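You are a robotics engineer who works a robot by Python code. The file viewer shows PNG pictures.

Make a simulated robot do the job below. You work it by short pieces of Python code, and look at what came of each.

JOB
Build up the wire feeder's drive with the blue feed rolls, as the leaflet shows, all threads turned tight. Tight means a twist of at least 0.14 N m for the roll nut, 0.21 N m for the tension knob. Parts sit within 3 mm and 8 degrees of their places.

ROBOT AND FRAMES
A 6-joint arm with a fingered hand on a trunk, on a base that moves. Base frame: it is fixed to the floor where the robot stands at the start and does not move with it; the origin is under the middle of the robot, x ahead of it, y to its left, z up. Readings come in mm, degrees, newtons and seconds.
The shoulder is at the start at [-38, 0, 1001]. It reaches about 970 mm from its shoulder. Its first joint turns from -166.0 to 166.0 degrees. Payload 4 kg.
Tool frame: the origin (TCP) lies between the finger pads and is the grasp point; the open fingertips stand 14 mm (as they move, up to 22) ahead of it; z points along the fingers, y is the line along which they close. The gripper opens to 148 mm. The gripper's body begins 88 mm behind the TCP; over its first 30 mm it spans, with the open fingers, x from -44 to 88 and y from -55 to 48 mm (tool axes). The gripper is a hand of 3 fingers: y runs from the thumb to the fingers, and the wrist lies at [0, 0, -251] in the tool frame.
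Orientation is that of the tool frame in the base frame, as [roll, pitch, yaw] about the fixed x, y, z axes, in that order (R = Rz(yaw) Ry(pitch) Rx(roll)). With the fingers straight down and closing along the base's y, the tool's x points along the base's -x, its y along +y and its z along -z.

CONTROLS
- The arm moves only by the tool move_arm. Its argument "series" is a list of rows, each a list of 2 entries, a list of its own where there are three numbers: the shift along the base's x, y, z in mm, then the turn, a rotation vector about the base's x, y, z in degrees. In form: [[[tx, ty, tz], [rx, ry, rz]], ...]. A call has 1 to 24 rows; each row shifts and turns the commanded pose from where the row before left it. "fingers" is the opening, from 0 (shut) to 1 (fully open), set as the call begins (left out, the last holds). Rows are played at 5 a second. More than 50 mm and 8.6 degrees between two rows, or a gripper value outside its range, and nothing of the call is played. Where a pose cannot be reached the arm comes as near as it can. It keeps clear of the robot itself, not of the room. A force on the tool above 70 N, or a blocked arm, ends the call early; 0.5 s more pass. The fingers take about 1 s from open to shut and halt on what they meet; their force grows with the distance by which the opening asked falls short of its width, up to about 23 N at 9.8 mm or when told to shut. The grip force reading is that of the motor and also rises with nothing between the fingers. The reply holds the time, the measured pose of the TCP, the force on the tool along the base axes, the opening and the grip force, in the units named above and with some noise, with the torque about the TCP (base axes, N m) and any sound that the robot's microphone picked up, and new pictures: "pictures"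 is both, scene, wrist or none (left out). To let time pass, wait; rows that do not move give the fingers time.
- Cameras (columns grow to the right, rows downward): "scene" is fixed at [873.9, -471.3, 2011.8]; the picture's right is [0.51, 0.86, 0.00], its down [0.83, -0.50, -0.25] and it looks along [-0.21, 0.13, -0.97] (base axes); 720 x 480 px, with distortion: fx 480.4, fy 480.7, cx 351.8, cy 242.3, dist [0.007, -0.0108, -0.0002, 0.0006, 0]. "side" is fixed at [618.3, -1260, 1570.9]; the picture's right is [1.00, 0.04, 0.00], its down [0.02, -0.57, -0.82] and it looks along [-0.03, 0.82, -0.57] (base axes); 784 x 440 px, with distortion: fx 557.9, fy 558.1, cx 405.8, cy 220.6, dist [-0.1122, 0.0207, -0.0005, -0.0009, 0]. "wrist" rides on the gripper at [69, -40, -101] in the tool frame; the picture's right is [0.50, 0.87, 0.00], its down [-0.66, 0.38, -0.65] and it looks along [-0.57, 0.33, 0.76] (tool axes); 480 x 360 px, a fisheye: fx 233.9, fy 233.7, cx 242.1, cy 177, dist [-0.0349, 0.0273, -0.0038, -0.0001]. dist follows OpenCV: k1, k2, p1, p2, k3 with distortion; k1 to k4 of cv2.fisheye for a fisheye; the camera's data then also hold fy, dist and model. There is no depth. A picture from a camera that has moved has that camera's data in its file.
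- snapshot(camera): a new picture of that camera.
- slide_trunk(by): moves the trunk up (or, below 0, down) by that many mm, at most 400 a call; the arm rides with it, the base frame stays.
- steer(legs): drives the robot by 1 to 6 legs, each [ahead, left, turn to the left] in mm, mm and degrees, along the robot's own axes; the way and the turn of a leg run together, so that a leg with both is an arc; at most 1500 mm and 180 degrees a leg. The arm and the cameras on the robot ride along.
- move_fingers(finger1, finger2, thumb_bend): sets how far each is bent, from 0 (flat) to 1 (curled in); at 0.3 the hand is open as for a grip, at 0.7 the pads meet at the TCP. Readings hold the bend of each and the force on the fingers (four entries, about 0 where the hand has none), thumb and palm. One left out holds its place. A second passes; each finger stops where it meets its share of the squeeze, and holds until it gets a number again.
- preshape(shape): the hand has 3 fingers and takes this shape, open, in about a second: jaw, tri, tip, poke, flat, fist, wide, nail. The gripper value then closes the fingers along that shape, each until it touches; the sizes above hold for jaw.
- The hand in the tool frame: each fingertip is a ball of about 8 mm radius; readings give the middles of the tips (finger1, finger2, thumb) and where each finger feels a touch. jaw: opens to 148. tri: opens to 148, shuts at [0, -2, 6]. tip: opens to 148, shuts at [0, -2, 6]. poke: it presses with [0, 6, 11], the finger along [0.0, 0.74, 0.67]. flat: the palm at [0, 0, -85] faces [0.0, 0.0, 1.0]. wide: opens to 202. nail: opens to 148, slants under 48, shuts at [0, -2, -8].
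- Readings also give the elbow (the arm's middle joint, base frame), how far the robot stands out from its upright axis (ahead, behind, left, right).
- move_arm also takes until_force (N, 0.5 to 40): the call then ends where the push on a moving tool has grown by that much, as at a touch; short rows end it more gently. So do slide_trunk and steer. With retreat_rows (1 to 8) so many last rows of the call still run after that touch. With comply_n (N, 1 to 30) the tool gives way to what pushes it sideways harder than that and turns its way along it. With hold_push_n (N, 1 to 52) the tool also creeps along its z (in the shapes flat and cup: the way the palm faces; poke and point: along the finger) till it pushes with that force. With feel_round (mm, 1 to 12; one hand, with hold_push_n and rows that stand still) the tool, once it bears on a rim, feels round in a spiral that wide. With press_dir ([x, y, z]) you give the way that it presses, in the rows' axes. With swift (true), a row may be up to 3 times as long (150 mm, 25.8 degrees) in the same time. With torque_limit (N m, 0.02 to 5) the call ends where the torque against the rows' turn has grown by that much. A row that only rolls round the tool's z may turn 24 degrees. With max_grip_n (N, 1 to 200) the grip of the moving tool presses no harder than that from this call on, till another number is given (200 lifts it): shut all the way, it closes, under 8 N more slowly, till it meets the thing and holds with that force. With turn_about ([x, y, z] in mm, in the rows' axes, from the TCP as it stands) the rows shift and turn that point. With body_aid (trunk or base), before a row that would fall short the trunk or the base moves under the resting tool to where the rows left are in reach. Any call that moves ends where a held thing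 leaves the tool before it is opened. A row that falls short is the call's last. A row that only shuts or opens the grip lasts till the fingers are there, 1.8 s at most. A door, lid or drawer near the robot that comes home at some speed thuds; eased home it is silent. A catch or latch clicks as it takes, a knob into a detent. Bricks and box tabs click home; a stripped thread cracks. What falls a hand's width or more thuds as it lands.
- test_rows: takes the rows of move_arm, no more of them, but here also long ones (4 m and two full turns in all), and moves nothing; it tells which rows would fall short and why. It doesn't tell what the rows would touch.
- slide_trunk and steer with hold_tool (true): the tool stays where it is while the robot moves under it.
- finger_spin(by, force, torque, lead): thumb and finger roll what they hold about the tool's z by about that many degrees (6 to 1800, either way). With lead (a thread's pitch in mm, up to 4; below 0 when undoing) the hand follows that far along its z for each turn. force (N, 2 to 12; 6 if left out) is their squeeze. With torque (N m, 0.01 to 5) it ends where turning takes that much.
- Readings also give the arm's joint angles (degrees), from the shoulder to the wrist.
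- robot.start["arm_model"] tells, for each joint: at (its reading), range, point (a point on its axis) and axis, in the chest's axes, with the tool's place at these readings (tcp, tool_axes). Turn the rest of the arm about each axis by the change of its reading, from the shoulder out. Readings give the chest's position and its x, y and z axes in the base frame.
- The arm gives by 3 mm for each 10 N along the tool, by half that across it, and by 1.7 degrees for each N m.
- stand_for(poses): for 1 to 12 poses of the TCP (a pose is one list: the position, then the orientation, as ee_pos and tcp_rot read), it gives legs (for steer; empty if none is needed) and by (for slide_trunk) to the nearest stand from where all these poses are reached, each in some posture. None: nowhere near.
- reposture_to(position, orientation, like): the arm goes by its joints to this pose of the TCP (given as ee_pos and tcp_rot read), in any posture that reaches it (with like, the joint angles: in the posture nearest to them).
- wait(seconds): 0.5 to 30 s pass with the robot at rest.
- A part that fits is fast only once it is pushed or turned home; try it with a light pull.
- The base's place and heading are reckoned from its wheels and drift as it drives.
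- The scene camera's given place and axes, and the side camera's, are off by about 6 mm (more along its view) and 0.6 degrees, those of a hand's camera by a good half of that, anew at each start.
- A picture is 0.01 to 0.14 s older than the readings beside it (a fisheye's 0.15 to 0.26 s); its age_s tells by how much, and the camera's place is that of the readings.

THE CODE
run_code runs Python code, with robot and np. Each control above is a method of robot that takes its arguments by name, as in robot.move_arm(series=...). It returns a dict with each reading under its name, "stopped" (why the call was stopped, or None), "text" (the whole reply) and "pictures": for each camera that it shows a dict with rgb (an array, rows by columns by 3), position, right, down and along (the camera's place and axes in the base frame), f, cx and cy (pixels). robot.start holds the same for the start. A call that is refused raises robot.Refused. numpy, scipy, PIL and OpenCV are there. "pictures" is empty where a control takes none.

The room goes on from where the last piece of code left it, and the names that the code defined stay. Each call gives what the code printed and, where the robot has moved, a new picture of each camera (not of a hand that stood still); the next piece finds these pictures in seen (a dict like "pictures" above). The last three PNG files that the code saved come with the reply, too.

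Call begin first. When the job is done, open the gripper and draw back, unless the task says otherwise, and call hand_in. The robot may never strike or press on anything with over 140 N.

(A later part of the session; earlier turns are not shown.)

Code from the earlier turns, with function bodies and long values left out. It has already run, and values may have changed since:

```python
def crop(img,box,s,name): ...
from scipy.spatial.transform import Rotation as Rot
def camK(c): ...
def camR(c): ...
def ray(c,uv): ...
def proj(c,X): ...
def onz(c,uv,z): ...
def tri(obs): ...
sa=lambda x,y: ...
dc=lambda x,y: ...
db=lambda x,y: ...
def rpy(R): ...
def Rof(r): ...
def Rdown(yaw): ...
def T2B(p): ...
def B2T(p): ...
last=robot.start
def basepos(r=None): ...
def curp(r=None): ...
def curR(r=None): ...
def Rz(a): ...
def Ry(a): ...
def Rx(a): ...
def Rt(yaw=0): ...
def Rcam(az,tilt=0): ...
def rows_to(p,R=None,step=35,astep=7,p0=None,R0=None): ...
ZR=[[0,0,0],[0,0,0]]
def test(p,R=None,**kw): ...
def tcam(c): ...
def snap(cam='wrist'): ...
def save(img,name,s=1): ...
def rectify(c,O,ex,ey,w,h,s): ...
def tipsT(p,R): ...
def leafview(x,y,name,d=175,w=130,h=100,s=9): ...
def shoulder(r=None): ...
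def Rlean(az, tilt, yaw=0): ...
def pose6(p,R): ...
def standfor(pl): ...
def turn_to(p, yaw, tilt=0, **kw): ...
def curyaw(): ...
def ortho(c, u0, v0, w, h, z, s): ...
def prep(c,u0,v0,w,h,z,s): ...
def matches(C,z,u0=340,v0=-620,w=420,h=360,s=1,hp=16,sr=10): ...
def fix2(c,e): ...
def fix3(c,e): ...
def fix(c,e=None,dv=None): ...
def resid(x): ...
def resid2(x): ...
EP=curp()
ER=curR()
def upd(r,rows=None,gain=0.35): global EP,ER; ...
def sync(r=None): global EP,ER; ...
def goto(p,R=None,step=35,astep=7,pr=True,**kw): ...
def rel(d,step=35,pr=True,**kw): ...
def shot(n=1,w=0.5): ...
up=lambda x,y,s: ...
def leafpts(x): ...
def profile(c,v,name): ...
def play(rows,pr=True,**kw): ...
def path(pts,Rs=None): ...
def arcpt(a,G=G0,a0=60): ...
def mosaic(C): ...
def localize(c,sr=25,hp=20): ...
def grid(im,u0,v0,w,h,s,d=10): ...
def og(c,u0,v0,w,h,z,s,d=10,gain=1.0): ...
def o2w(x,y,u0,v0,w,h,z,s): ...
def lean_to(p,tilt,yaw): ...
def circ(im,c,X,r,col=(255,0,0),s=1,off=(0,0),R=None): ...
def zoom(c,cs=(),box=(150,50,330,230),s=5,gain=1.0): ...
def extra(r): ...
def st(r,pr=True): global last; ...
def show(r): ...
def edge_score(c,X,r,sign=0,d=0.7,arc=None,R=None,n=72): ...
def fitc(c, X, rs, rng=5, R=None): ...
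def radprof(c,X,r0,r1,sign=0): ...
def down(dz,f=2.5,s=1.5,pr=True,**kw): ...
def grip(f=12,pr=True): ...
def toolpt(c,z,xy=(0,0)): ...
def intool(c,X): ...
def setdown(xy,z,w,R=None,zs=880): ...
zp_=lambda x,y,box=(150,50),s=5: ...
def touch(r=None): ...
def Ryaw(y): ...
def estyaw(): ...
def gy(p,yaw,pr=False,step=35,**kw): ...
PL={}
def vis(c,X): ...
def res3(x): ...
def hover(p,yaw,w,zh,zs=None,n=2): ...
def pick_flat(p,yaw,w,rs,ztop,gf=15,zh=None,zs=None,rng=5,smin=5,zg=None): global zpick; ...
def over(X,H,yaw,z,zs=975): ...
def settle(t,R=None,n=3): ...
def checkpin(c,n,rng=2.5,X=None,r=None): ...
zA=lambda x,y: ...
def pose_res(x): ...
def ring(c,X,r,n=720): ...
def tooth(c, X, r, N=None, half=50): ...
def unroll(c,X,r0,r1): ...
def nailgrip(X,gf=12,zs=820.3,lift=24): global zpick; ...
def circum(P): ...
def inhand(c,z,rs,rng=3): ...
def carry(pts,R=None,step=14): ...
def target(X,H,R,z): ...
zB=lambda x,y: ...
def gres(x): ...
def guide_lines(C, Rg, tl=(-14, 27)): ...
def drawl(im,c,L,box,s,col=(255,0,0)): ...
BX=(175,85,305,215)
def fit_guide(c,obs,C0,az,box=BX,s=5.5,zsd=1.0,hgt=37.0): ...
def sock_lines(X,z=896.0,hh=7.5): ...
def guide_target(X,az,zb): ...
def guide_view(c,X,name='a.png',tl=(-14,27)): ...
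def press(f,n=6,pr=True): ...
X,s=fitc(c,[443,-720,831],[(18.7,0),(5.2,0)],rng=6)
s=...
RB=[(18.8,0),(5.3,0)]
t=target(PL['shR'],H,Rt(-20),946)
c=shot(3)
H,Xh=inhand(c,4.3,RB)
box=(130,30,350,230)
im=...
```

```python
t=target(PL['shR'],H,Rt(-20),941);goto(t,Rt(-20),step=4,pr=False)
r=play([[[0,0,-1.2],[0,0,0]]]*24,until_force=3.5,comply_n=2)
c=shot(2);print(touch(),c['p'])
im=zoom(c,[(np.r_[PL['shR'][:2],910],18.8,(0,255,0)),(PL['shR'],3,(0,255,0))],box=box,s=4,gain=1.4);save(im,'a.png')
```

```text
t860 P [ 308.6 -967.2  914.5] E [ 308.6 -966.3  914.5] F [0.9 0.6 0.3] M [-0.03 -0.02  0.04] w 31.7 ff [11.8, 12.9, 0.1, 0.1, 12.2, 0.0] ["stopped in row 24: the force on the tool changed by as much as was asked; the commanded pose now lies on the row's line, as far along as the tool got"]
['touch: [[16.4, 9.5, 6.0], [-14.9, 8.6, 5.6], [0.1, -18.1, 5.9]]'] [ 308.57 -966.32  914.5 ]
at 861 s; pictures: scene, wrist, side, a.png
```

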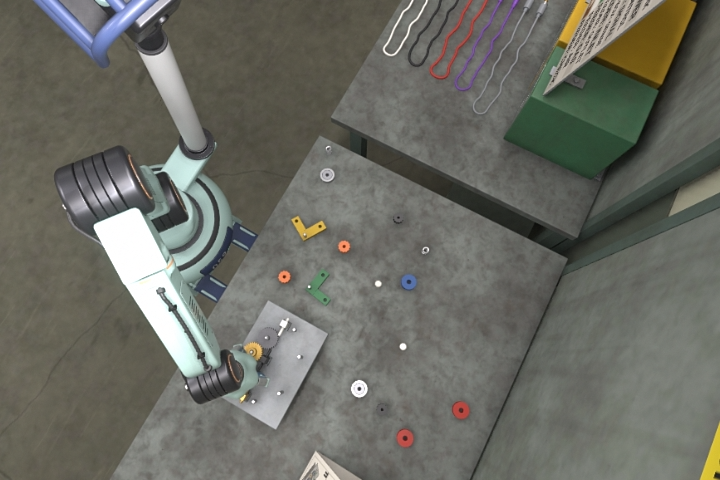

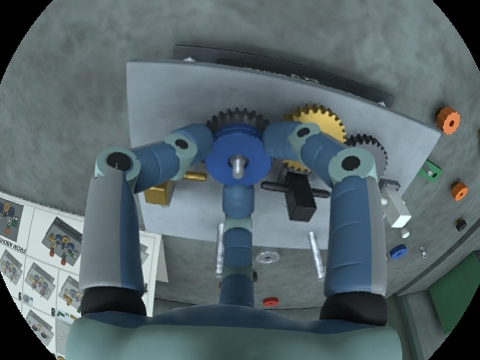

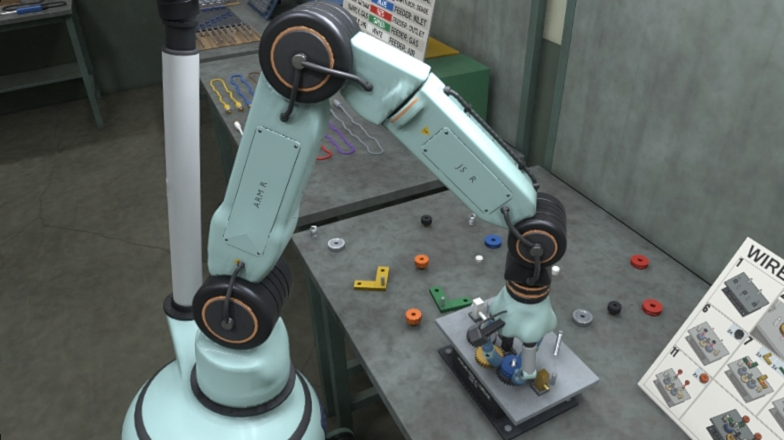

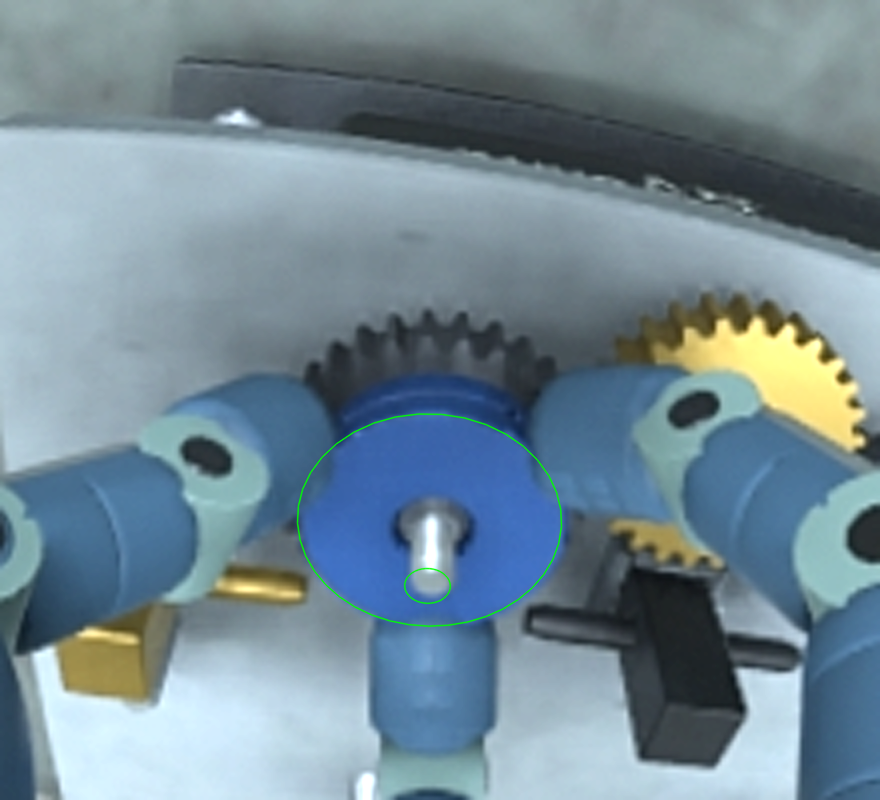

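```python
rel([0,0,1],pr=False)
r=play([ZR]*3,fingers=42/148)
rel([0,0,32],step=6,pr=False)
c=shot(3)
for z in (909,910,911): print(z,fitc(c,np.r_[PL['shR'][:2],z],[(18.8,0)],rng=2))
im0=zoom(c,[(np.r_[PL['shR'][:2],910],18.8,(0,255,0)),(PL['shR'],3,(0,255,0))],box=box,s=4,gain=1.4);save(im0,'b.png')
c=hover([530,-600],-40,50,858,zs=980)
X,s=fitc(c,[530,-600,831.7],RB,rng=10);print(X,s)
if s>10: H=pick_flat(X,-40,50,RB,831.7,gf=13,zh=853)
```

```text
t862 P [ 309.4 -966.3  916. ] E [ 309.  -966.3  915.7] F [ 0.2  0.2 -0.3] M [-0.    0.01 -0.01] w 41.7 ff [0.0, 0.1, 0.0, 0.1, 0.0, 0.0] 
909 (array([ 310.06, -966.28,  909.  ]), np.float32(6.42))
910 (array([ 309.56, -966.36,  910.  ]), np.float32(6.57))
911 (array([ 309.01, -966.44,  911.  ]), np.float32(6.65))
[ 531.35 -598.73  831.7 ] 13.81
found [ 530.47 -598.82  831.7 ] 13.28
t876 P [ 530.4 -599.   835.2] E [ 531.1 -598.8  835.2] F [-0.3 -0.1 -0.8] M [0.03 0.01 0.02] w 49.3 ff [0.0, 0.1, 0.0, 0.0, 0.1, 0.1] ["stopped in row 6: the force on the tool changed by as much as was asked; the commanded pose now lies on the row's line, as far along as the tool got"]
grip w 33.5 g 13.7 ff [11.1, 11.3, 0.1, 0.0, 10.8, 0.0] tips [[20.2, 12.5, 5.1], [-21.5, 11.6, 6.0], [-0.2, -24.2, 6.1]] F [ 0.1 -0.2  0.1]
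zpick 836.1 in hand [-0.08  0.17  4.4 ] 11.75 [11.2, 11.1, 0.0, 0.0, 10.8, 0.0] [[20.2, 12.5, 5.1], [-21.5, 11.6, 6.0], [-0.2, -24.2, 6.1]] ['touch: [[15.8, 9.7, 4.6], [-17.4, 8.1, 5.4], [0.7, -18.0, 5.5]]']
at 881 s; pictures: scene, wrist, side, b.png, a.png
```

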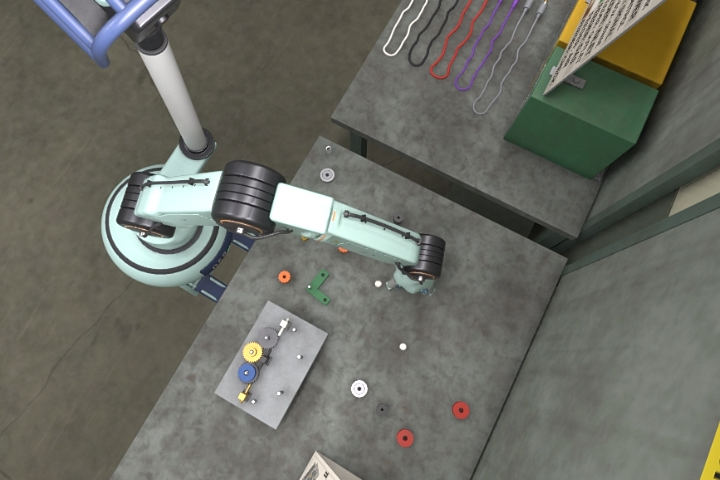

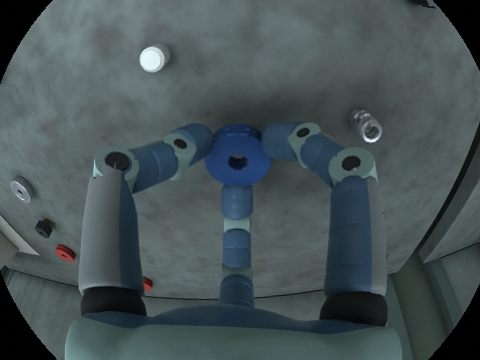

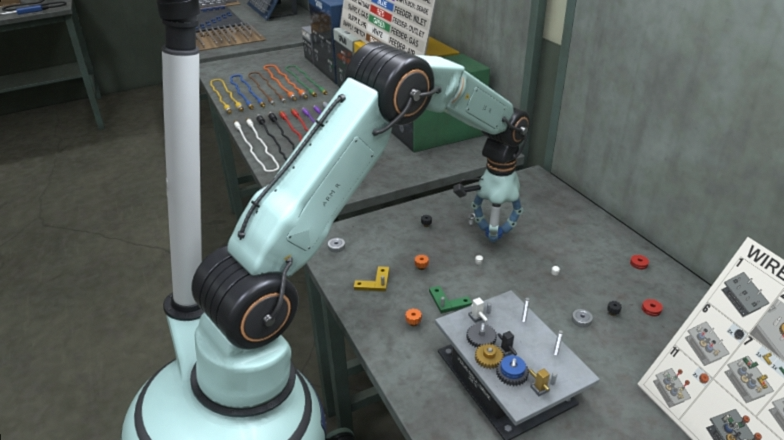

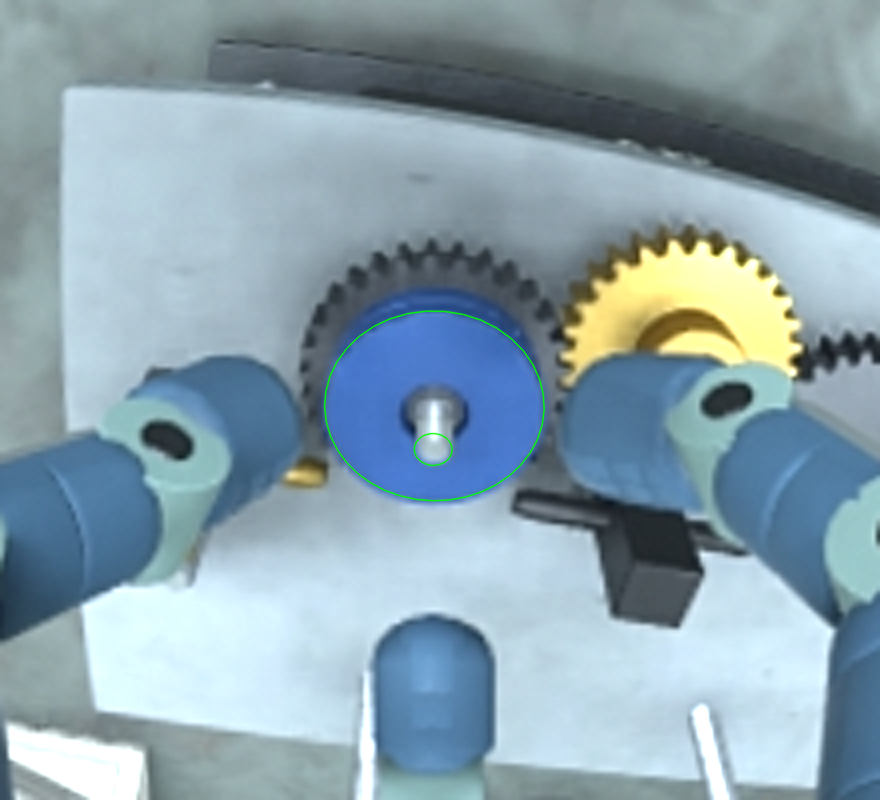

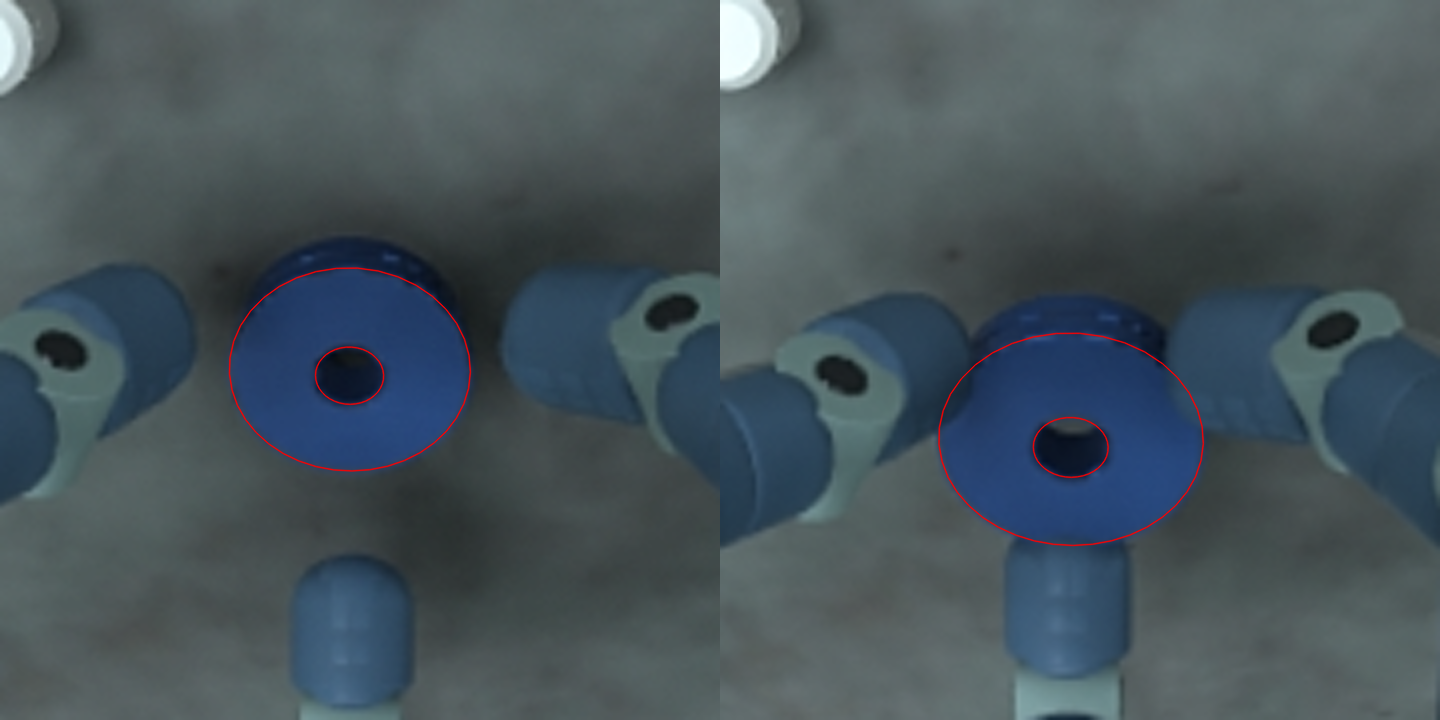

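```python
t=target(PL['shL'],H,Rt(-40),946)
ok=carry([[EP[0],EP[1],980],[t[0],t[1],980],t],Rt(-40),step=16)
c=shot(3);print(touch(),last['finger forces'])
H,Xh=inhand(c,4.3,RB)
if ok and np.linalg.norm(H[:2])<1.2 and min(last['finger forces'][:2])>5:
    t=target(PL['shL'],H,Rt(-40),941);goto(t,Rt(-40),step=4,pr=False)
    r=play([[[0,0,-1.2],[0,0,0]]]*24,until_force=3.5,comply_n=2)
    c=shot(2);print(touch(),c['p'])
im=zoom(c,[(np.r_[PL['shL'][:2],910],18.8,(0,255,0)),(PL['shL'],3,(0,255,0))],box=box,s=4,gain=1.4);save(im,'a.png')
```

```text
['touch: [[16.6, 10.2, 4.6], [-15.7, 7.8, 5.3], [0.3, -17.6, 4.8]]'] [10.8, 11.3, 0.0, 0.0, 11.3, 0.1]
in hand [0.34 0.14 4.3 ] score 14.6 tips centre [ 0.47 -0.17] 23.831843362486506
t895 P [ 309.2 -880.8  915.3] E [ 309.  -881.7  915.3] F [-0.1  0.3 -0.1] M [ 0.02 -0.01  0.  ] w 33.7 ff [11.3, 11.8, 0.0, 0.0, 11.4, 0.0] ["stopped in row 24: the force on the tool changed by as much as was asked; the commanded pose now lies on the row's line, as far along as the tool got"]
['touch: [[15.6, 9.8, 4.8], [-15.9, 9.5, 6.0], [0.6, -18.1, 5.3]]'] [ 308.96 -881.65  915.3 ]
at 896 s; pictures: scene, wrist, side, a.png
```

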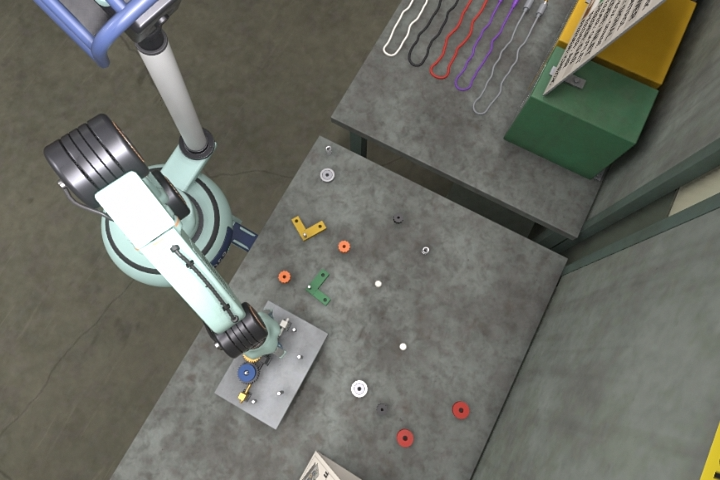

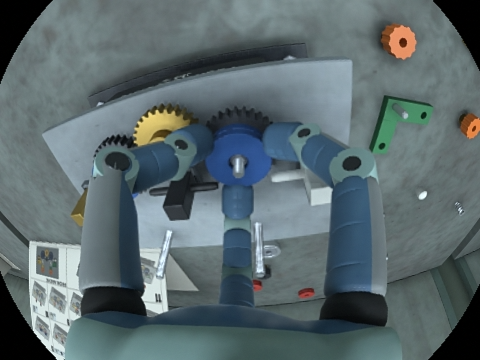

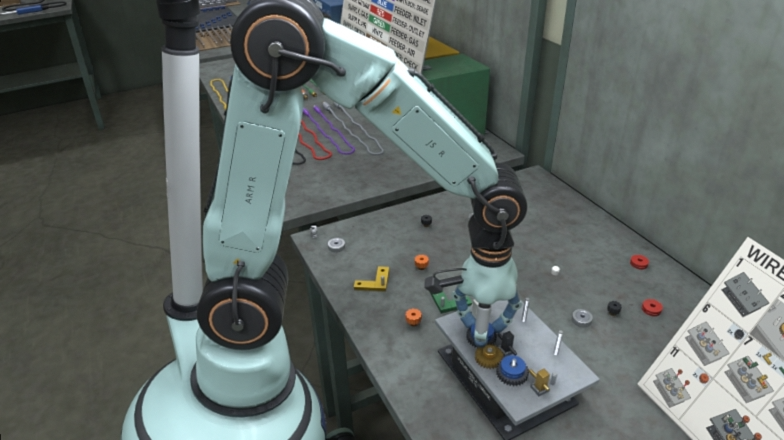

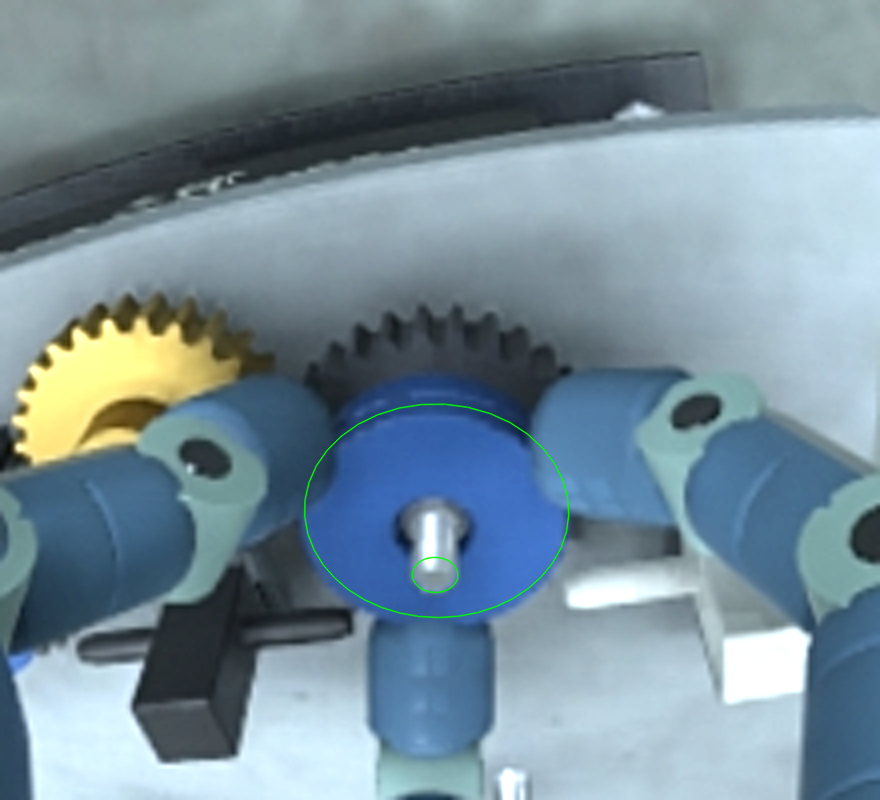

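```python
rel([0,0,0.5],pr=False)
r=play([ZR]*3,fingers=42/148,pr=False)
rel([0,0,32],step=6,pr=False)
c=shot(3)
for z in (909,910,911): print(z,fitc(c,np.r_[PL['shL'][:2],z],[(18.8,0)],rng=2))
im0=zoom(c,[(np.r_[PL['shL'][:2],910.5],18.8,(0,255,0)),(PL['shL'],3,(0,255,0))],box=box,s=4,gain=1.4);save(im0,'b.png')
cn1=hover([612,-895],-90,40,868,zs=980,n=3)
gy([612,-895,868],-20)
cn2=shot(3)
save(np.hstack([zoom(k,box=BX,s=5,gain=2.5) for k in (cn1,cn2)]),'a.png')
```

```text
909 (array([ 311.02, -881.11,  909.  ]), np.float32(5.87))
910 (array([ 310.62, -880.97,  910.  ]), np.float32(6.08))
911 (array([ 310.11, -880.89,  911.  ]), np.float32(6.18))
at 907 s; pictures: scene, wrist, side, b.png, a.png
```

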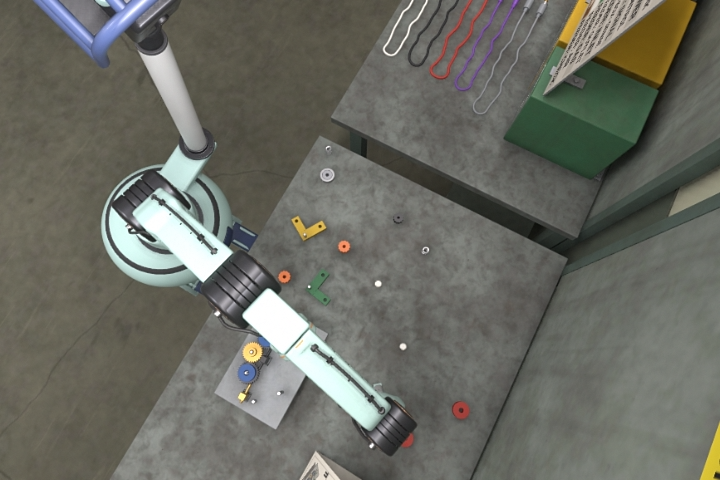

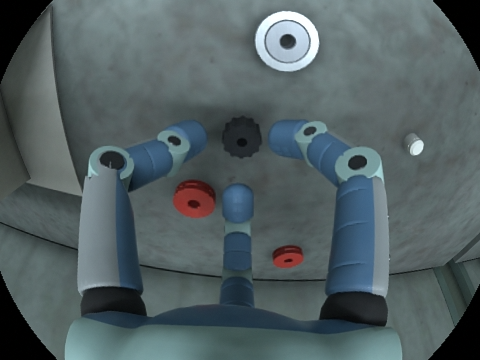

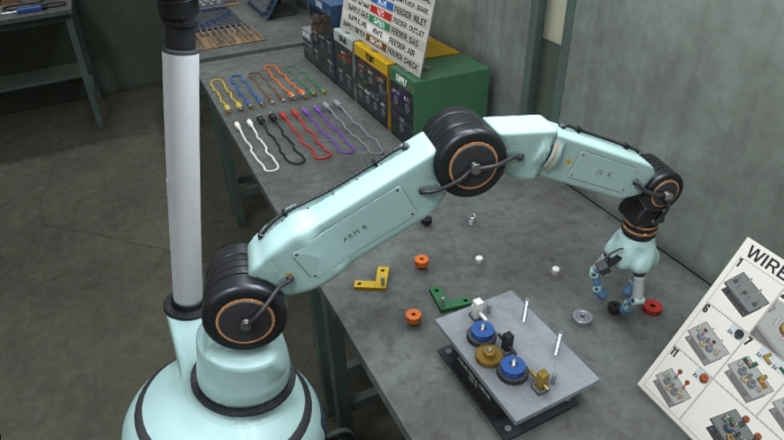

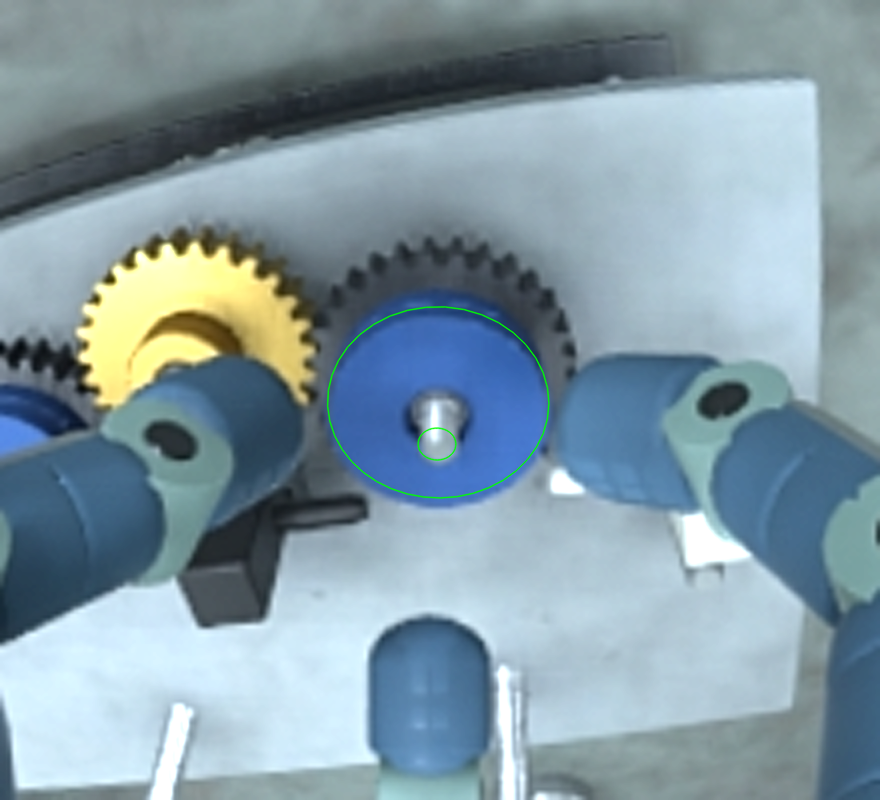

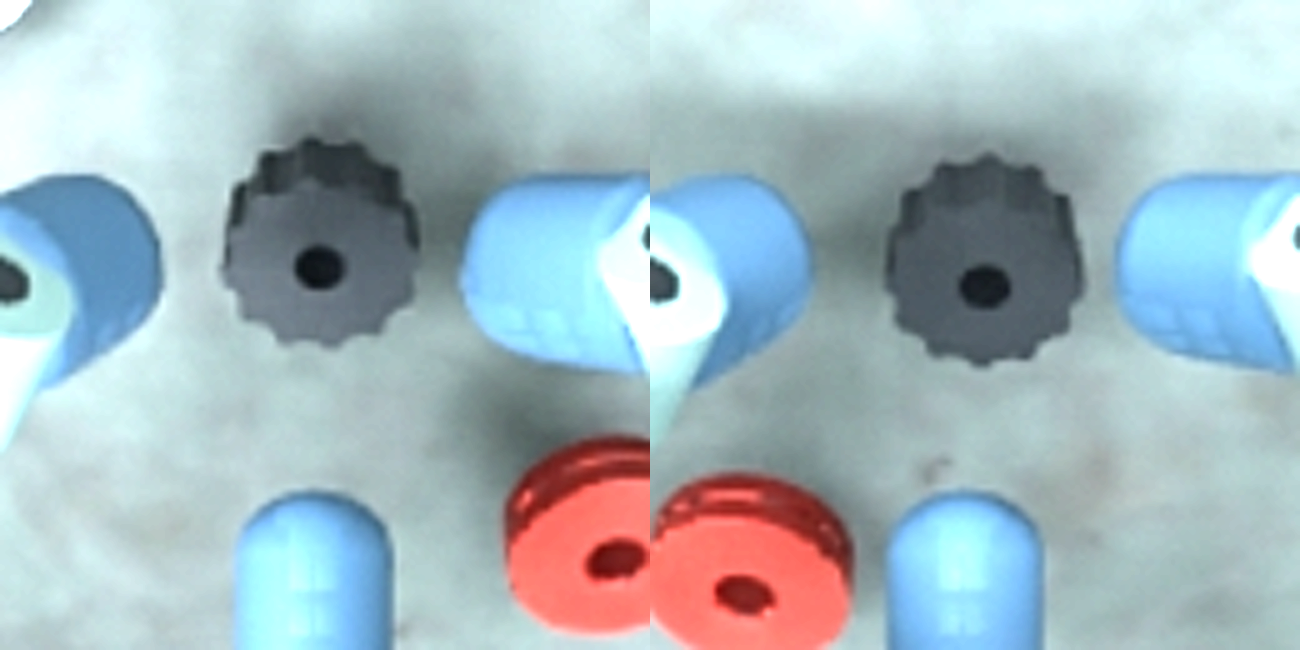

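```python
Xn,e=tri([(cn1,zp_(320,267,BX[:2],5)),(cn2,zp_(335,286,BX[:2],5))]);print(Xn,e)
for k in (cn1,cn2):
    Xk,s=fitc(k,Xn,[(3.2,1)],rng=2);print(Xk,s,radprof(k,Xk,2,6),radprof(k,Xk,8,16))
save(np.hstack([zoom(k,[(Xn,12.5),(Xn,3.2),(Xn-[0,0,14],12.5,(0,255,0)),(np.r_[Xn[:2],820.3],7,(255,255,0))],box=BX,s=5,gain=2.5) for k in (cn1,cn2)]),'a.png')
save(np.hstack([og(k,Xn[0],Xn[1],36,36,Xn[2],16,d=5,gain=2.5) for k in (cn1,cn2)]),'b.png')
```

```text
[ 611.6  -893.03  842.19] [0.1, 0.1]
[ 611.43 -893.12  842.19] 6.81 [(np.float64(3.2), np.float32(6.0))] [(np.float64(12.3), np.float32(4.0))]
[ 611.85 -893.11  842.19] 5.85 [(np.float64(3.3), np.float32(5.1))] [(np.float64(12.5), np.float32(3.9))]
at 907 s; pictures: a.png, b.png
```

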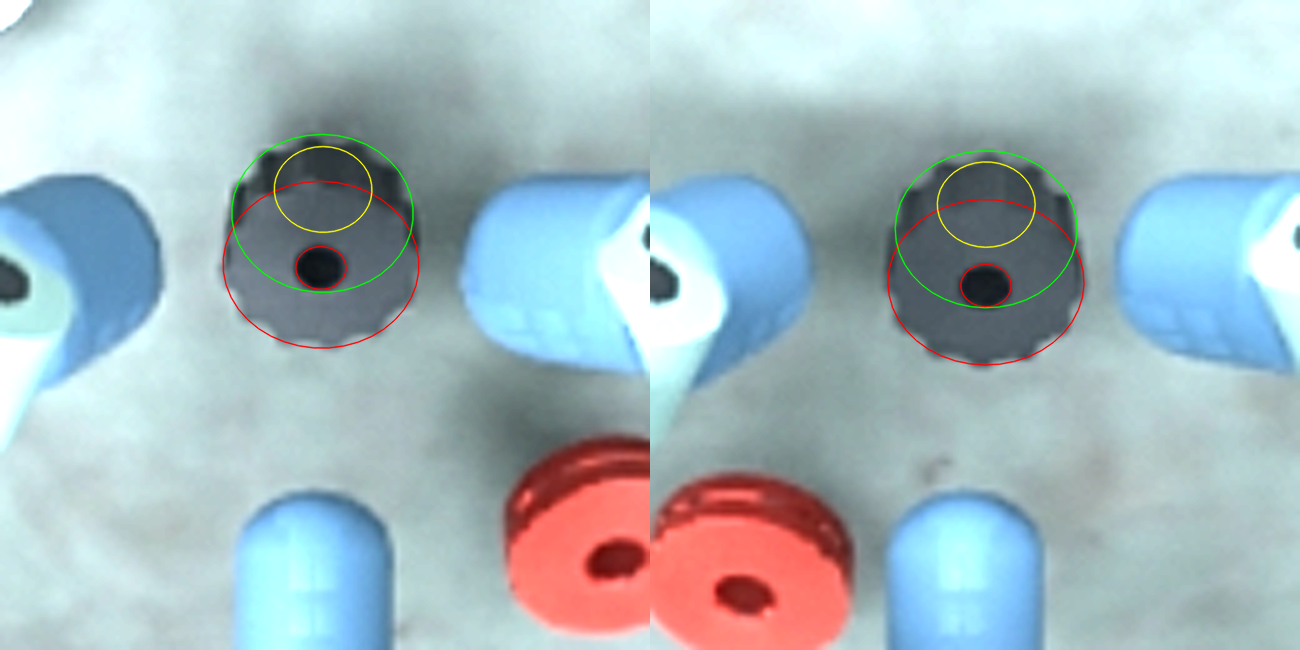

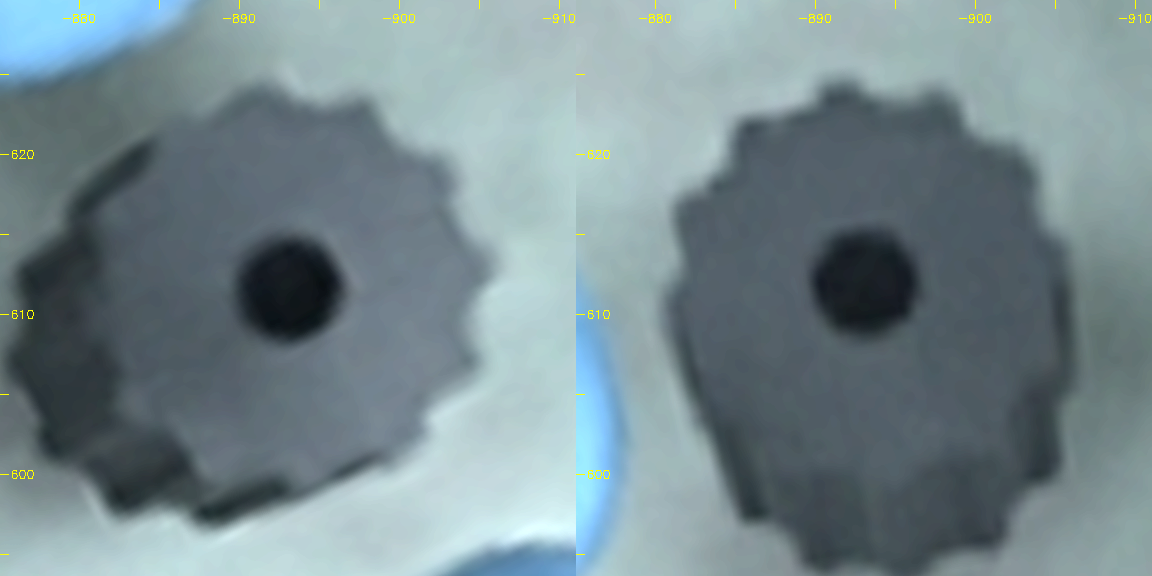

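```python
RN=[(3.2,1)]
goto([611.6,-893.1,855],Rt(-20),step=6,pr=False,fingers=36/148)
goto([611.6,-893.1,841],step=4,until_force=3)
zpick=EP[2]
grip(10);print(touch())
rel([0,0,28],step=7,pr=False)
c=shot(3);H,Xh=inhand(c,zpick-842.0,RN);print(touch(),last['finger forces'])
im1=zoom(c,[(Xh,3.2),(Xh,12.5)],box=BX,s=5,gain=2.)
t=target(PL['shR'],H,Rt(-20),965)
ok=carry([[EP[0],EP[1],985],[t[0],t[1],985],t],Rt(-20),step=18)
c=shot(3);H,Xh=inhand(c,zpick-842.0,RN);print(touch(),last['finger forces'])
im2=zoom(c,[(Xh,3.2),(Xh,12.5),(PL['shR'],3,(0,255,0)),(np.r_[PL['shR'][:2],910.5],18.8,(0,255,0))],box=BX,s=5,gain=1.5)
save(np.hstack([im1,im2]),'a.png')
```

```text
t909 P [ 610.5 -893.7  840.6] E [ 611.2 -893.3  840.9] F [ 0.1 -0.1 -0.3] M [0.01 0.02 0.  ] w 36.2 ff [0.0, 0.0, 0.0, 0.0, 0.0, 0.0] 
grip w 21.4 g 10.0 ff [8.0, 8.1, 0.1, 0.0, 8.2, 0.0] tips [[17.6, 9.1, 4.7], [-16.4, 9.6, 5.8], [-0.3, -16.0, 5.1]] F [-0.  -0.1 -0.2]
['touch: [[11.5, 5.9, 4.2], [-11.0, 7.6, 4.8], [0.0, -10.9, 5.6]]']
in hand [-1.07  1.51 -1.13] score 5.3 tips centre [0.85 0.52] 18.061797295925068
['touch: [[11.1, 7.0, 5.4], [-12.4, 6.9, 3.9], [0.3, -10.8, 5.6]]'] [8.7, 9.5, 0.0, 0.0, 9.3, 0.0]
in hand [-0.66  1.5  -1.14] score 7.0 tips centre [0.03 0.85] 18.35386082351287
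['touch: [[12.5, 6.9, 5.9], [-10.5, 7.3, 4.8], [0.0, -11.3, 6.8]]'] [7.5, 8.2, 0.0, 0.0, 7.6, 0.0]
at 920 s; pictures: scene, wrist, side, a.png
```

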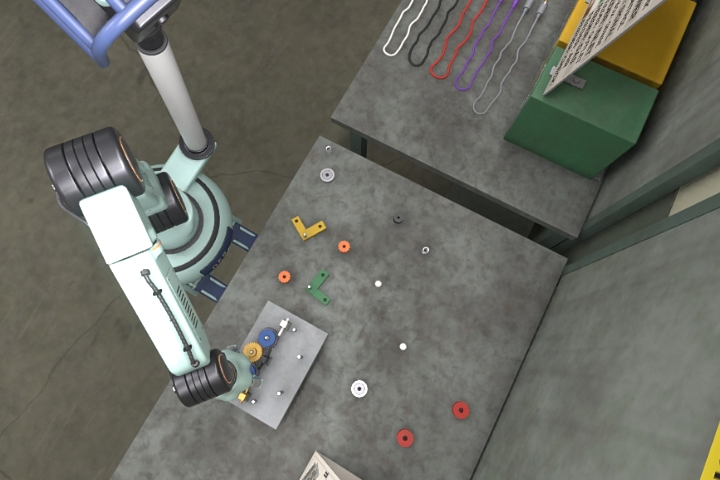

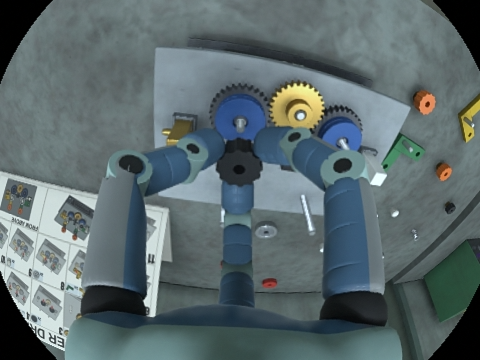

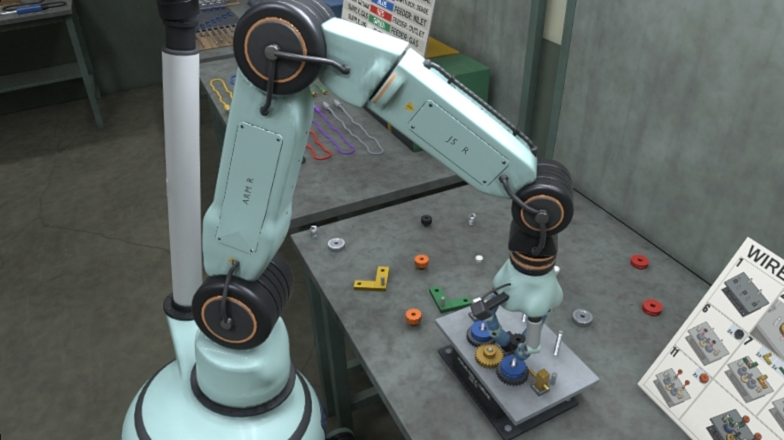

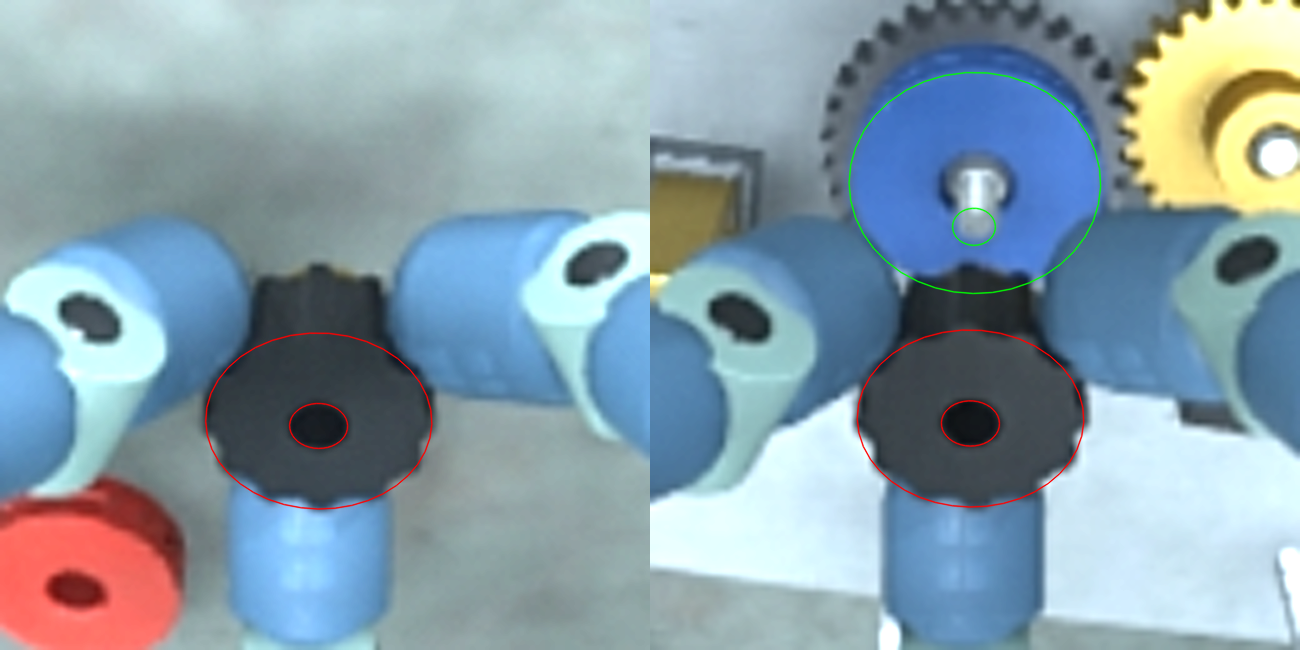

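```python
Hn=np.array([-0.1,1.15,-2])
t=target(PL['shR'],Hn,Rt(-20),947);goto(t,Rt(-20),step=6)
r=play([[[0,0,-0.6],[0,0,0]]]*20,until_force=2.5,comply_n=1.5)
c=shot(3);print(last['text']);H,Xh=inhand(c,-2,RN)
save(zoom(c,[(Xh,3.2),(Xh,12.5),(PL['shR'],3,(0,255,0)),(np.r_[PL['shR'][:2],910.5],18.8,(0,255,0))],box=BX,s=6,gain=1.8),'a.png')
```

```text
t921 P [ 309.3 -968.2  948.3] E [ 308.7 -967.7  947.5] F [ 0.1  0.  -0.6] M [ 0.01 -0.02 -0.01] w 21.4 ff [7.5, 8.2, 0.0, 0.1, 7.6, 0.0] 
t925 P [ 309.5 -968.2  936.8] E [ 308.7 -967.7  936.8] F [ 0.3  0.5 -2.2] M [-0.02  0.01 -0.02] w 21.4 ff [8.0, 8.1, 0.0, 0.0, 7.1, 0.0] ["stopped in row 18: the force on the tool changed by as much as was asked; the commanded pose now lies on the row's line, as far along as the tool got"]
t: 925.9
ee_pos: [758.2, -677.1, 936.8]
tcp_rot: [179.8, -0.2, -169.2]
wrist_force: [-0.3, 0.2, -1.9]
mean force: [-0.66, 1.23, -1.58]
ft_torque: [0.0, 0.02, -0.01]
gripper_width: 21.8
grip_force: 10.0
shape: tip
bend: [0.64, 0.65, 0.65]
finger forces: [8.4, 8.6, 0.0, 0.0, 8.4, 0.1]
fingertips: [[16.0, 9.9, 4.7], [-16.5, 9.7, 5.1], [-0.2, -15.9, 4.9]]
touch: [[12.2, 6.7, 4.8], [-11.5, 6.5, 5.5], [0.3, -10.8, 4.6]]
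joint angles: [35.8, 3.1, 0.0, 118.5, 8.4, 50.0, -110.3]
elbow: [471.4, -637.5, 1381.9]
trunk travel left (down, up): [-175.0, 142.0]
robot x, y, heading: [387.3, -648.9, 31.5]
stands out: [362.0, 313.0, 353.0, 278.0]
chest position: [330.7, -682.6, 1030.7]
chest axes: [[0.8397, 0.5097, -0.1874], [-0.5189, 0.8548, -0.0001], [0.1602, 0.0973, 0.9823]]
in hand [ 0.23  1.62 -2.  ] score 7.0 tips centre [-0.2   2.09] 17.98764115330747
at 926 s; pictures: scene, wrist, side, a.png
```

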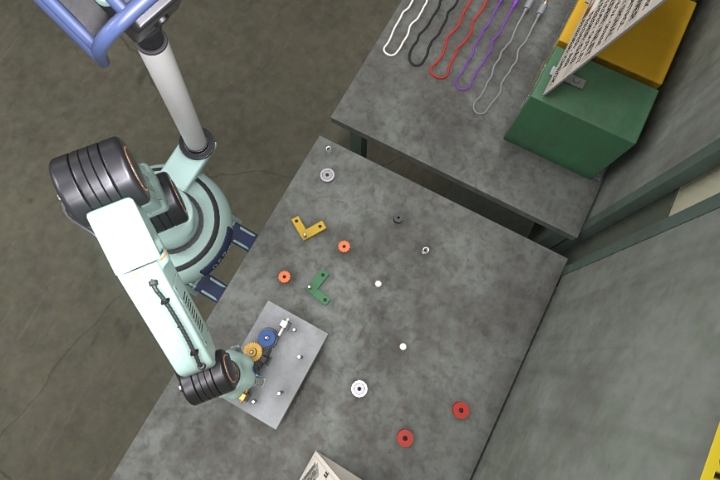

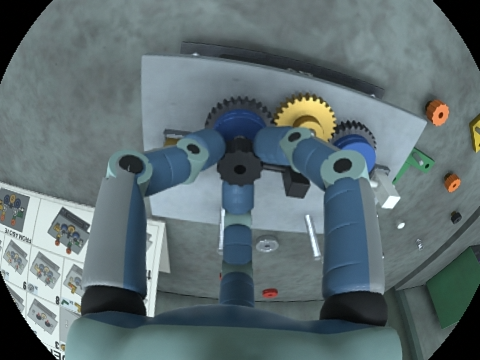

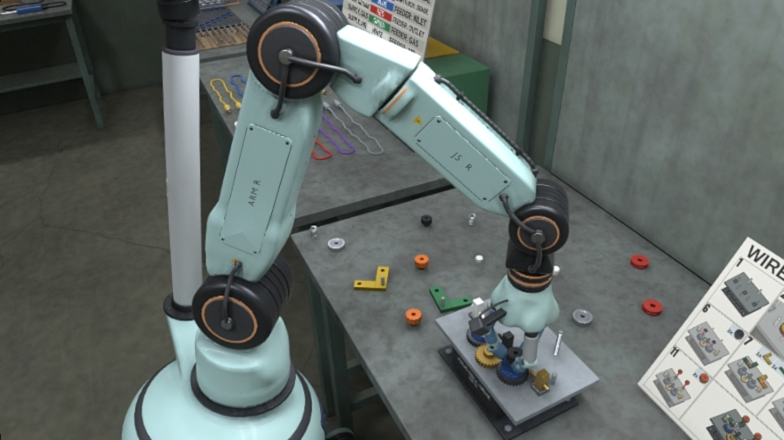

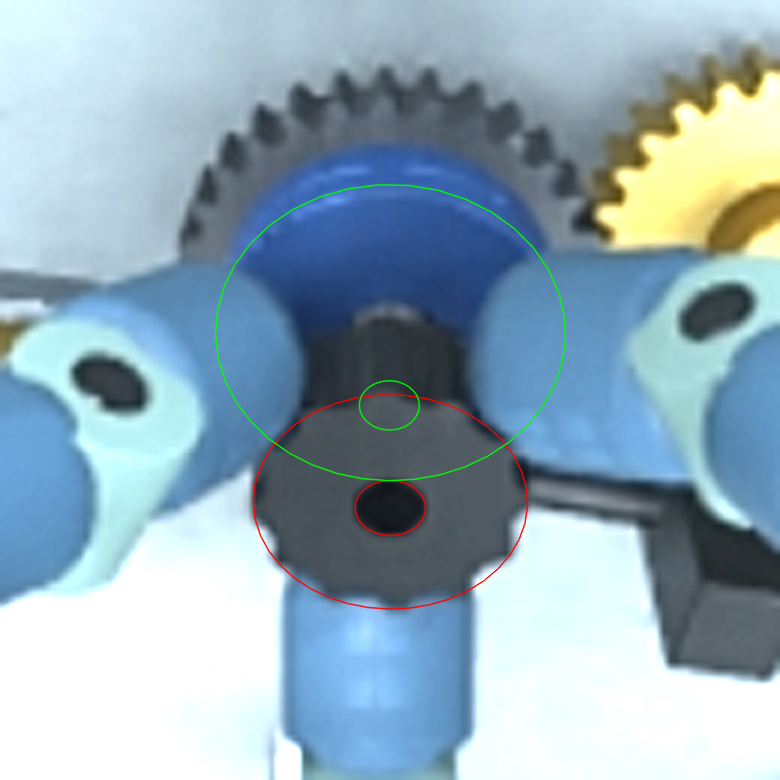

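```python
def nutz(c,X,z0,r=3.2,rng=6):
    best=max(((edge_score(c,np.r_[X[:2],z],r,1),z) for z in np.arange(z0-rng,z0+rng,0.1)))
    Xf,s=fitc(c,np.r_[X[:2],best[1]],[(r,1)],rng=1.6)
    return round(best[1],2),round(best[0],1),Xf.round(2),s
print(nutz(c,PL['shR'],938))
r=robot.finger_spin(by=360,force=6,torque=0.1,lead=1.0);print(r['text']);st(r,False)
EP[2]=curp()[2]
c=shot(3);print(c['p'],nutz(c,PL['shR'],937))
save(zoom(c,[(np.r_[PL['shR'][:2],910.5],18.8,(0,255,0))],box=BX,s=6,gain=1.8),'a.png')
```

```text
(np.float64(939.1), np.float32(6.9), array([ 308.85, -966.19,  939.1 ]), np.float32(6.95))
t: 944.8
ee_pos: [755.3, -675.9, 936.0]
tcp_rot: [-179.7, 0.4, 10.9]
wrist_force: [0.0, -0.2, -0.5]
mean force: [-0.24, 0.37, 0.24]
ft_torque: [0.02, 0.02, 0.02]
gripper_width: 30.2
grip_force: 0.0
shape: tip
bend: [0.62, 0.62, 0.62]
finger forces: [0.0, 0.1, 0.0, 0.0, 0.1, 0.0]
fingertips: [[20.4, 12.3, 6.5], [-19.8, 12.0, 5.8], [-0.2, -23.7, 5.1]]
joint angles: [35.6, 3.2, 0.0, 118.5, 8.4, 50.1, 69.7]
elbow: [471.4, -637.5, 1381.9]
trunk travel left (down, up): [-175.0, 142.0]
robot x, y, heading: [387.3, -648.9, 31.5]
stands out: [407.0, 313.0, 353.0, 276.0]
chest position: [330.7, -682.7, 1030.7]
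chest axes: [[0.8397, 0.5097, -0.1874], [-0.5189, 0.8548, 0.0], [0.1602, 0.0972, 0.9823]]
fingers rolled: 360.0
strokes: 3
  >> ['fingers rolled: 360.0', 'strokes: 3']
[ 308.73 -967.7   936.  ] (np.float64(936.2), np.float32(5.4), array([ 309.18, -967.79,  936.2 ]), np.float32(9.13))
at 945 s; pictures: scene, wrist, side, a.png
```

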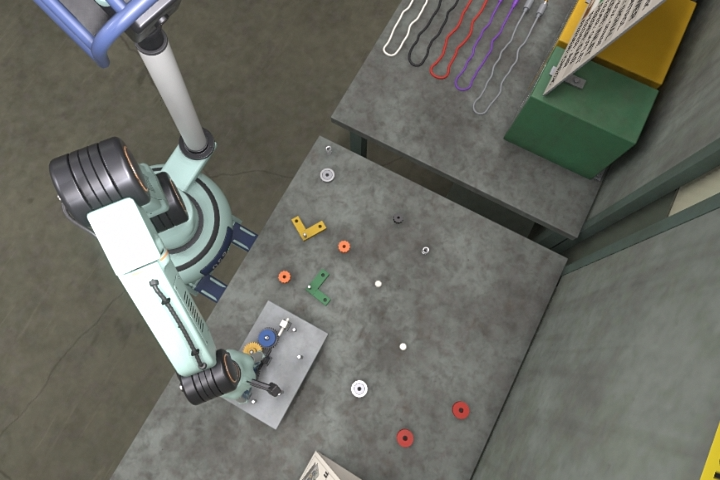

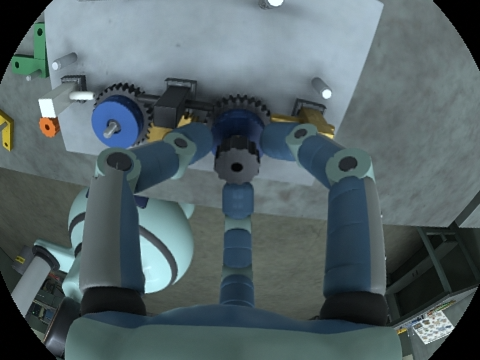

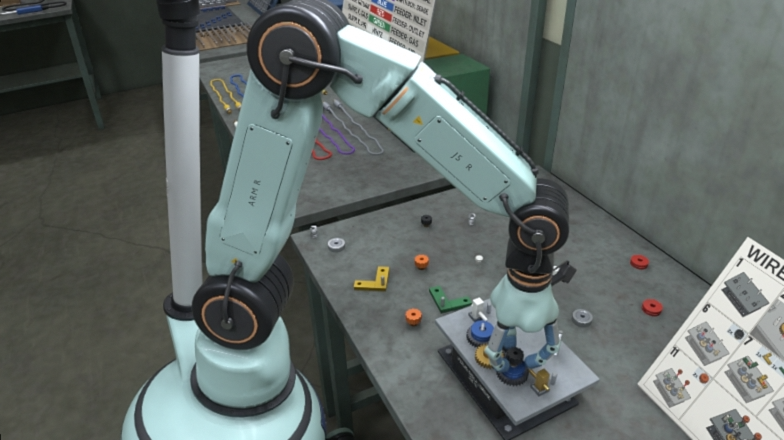

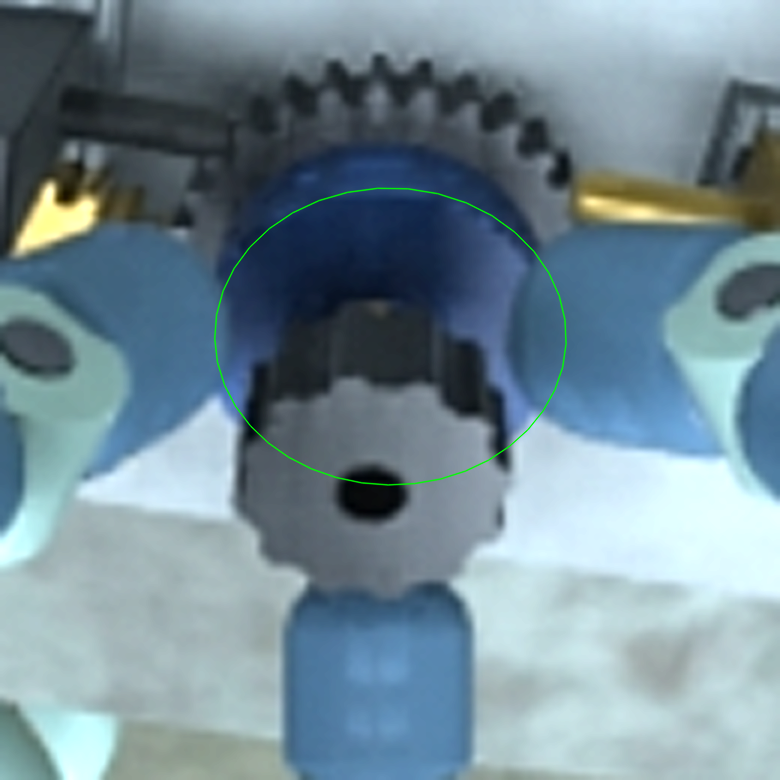

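```python
def sync2(n=4):
    global EP,ER
    P=[];Q=[]
    for i in range(n):
        st(robot.wait(seconds=0.5),False);P.append(curp());Q.append(curR())
    EP=np.mean(P,0);ER=Rot.from_matrix(np.array(Q)).mean().as_matrix()
sync2();print(EP,estyaw())
c=shot(3);print(c['p'],nutz(c,PL['shR'],937))
for z in (909,910,911): print(z,fitc(c,np.r_[PL['shL'][:2],z],[(18.8,0)],rng=2))
```

```text
[ 307.74 -965.72  936.02] -199.6
[ 307.74 -965.72  936.02] (np.float64(938.0), np.float32(7.2), array([ 308.76, -965.39,  938.  ]), np.float32(9.29))
909 (array([ 306.33, -878.46,  909.  ]), np.float32(7.5))
910 (array([ 306.91, -878.96,  910.  ]), np.float32(7.65))
911 (array([ 307.46, -879.51,  911.  ]), np.float32(7.72))
at 948 s; pictures: scene, wrist, side
```

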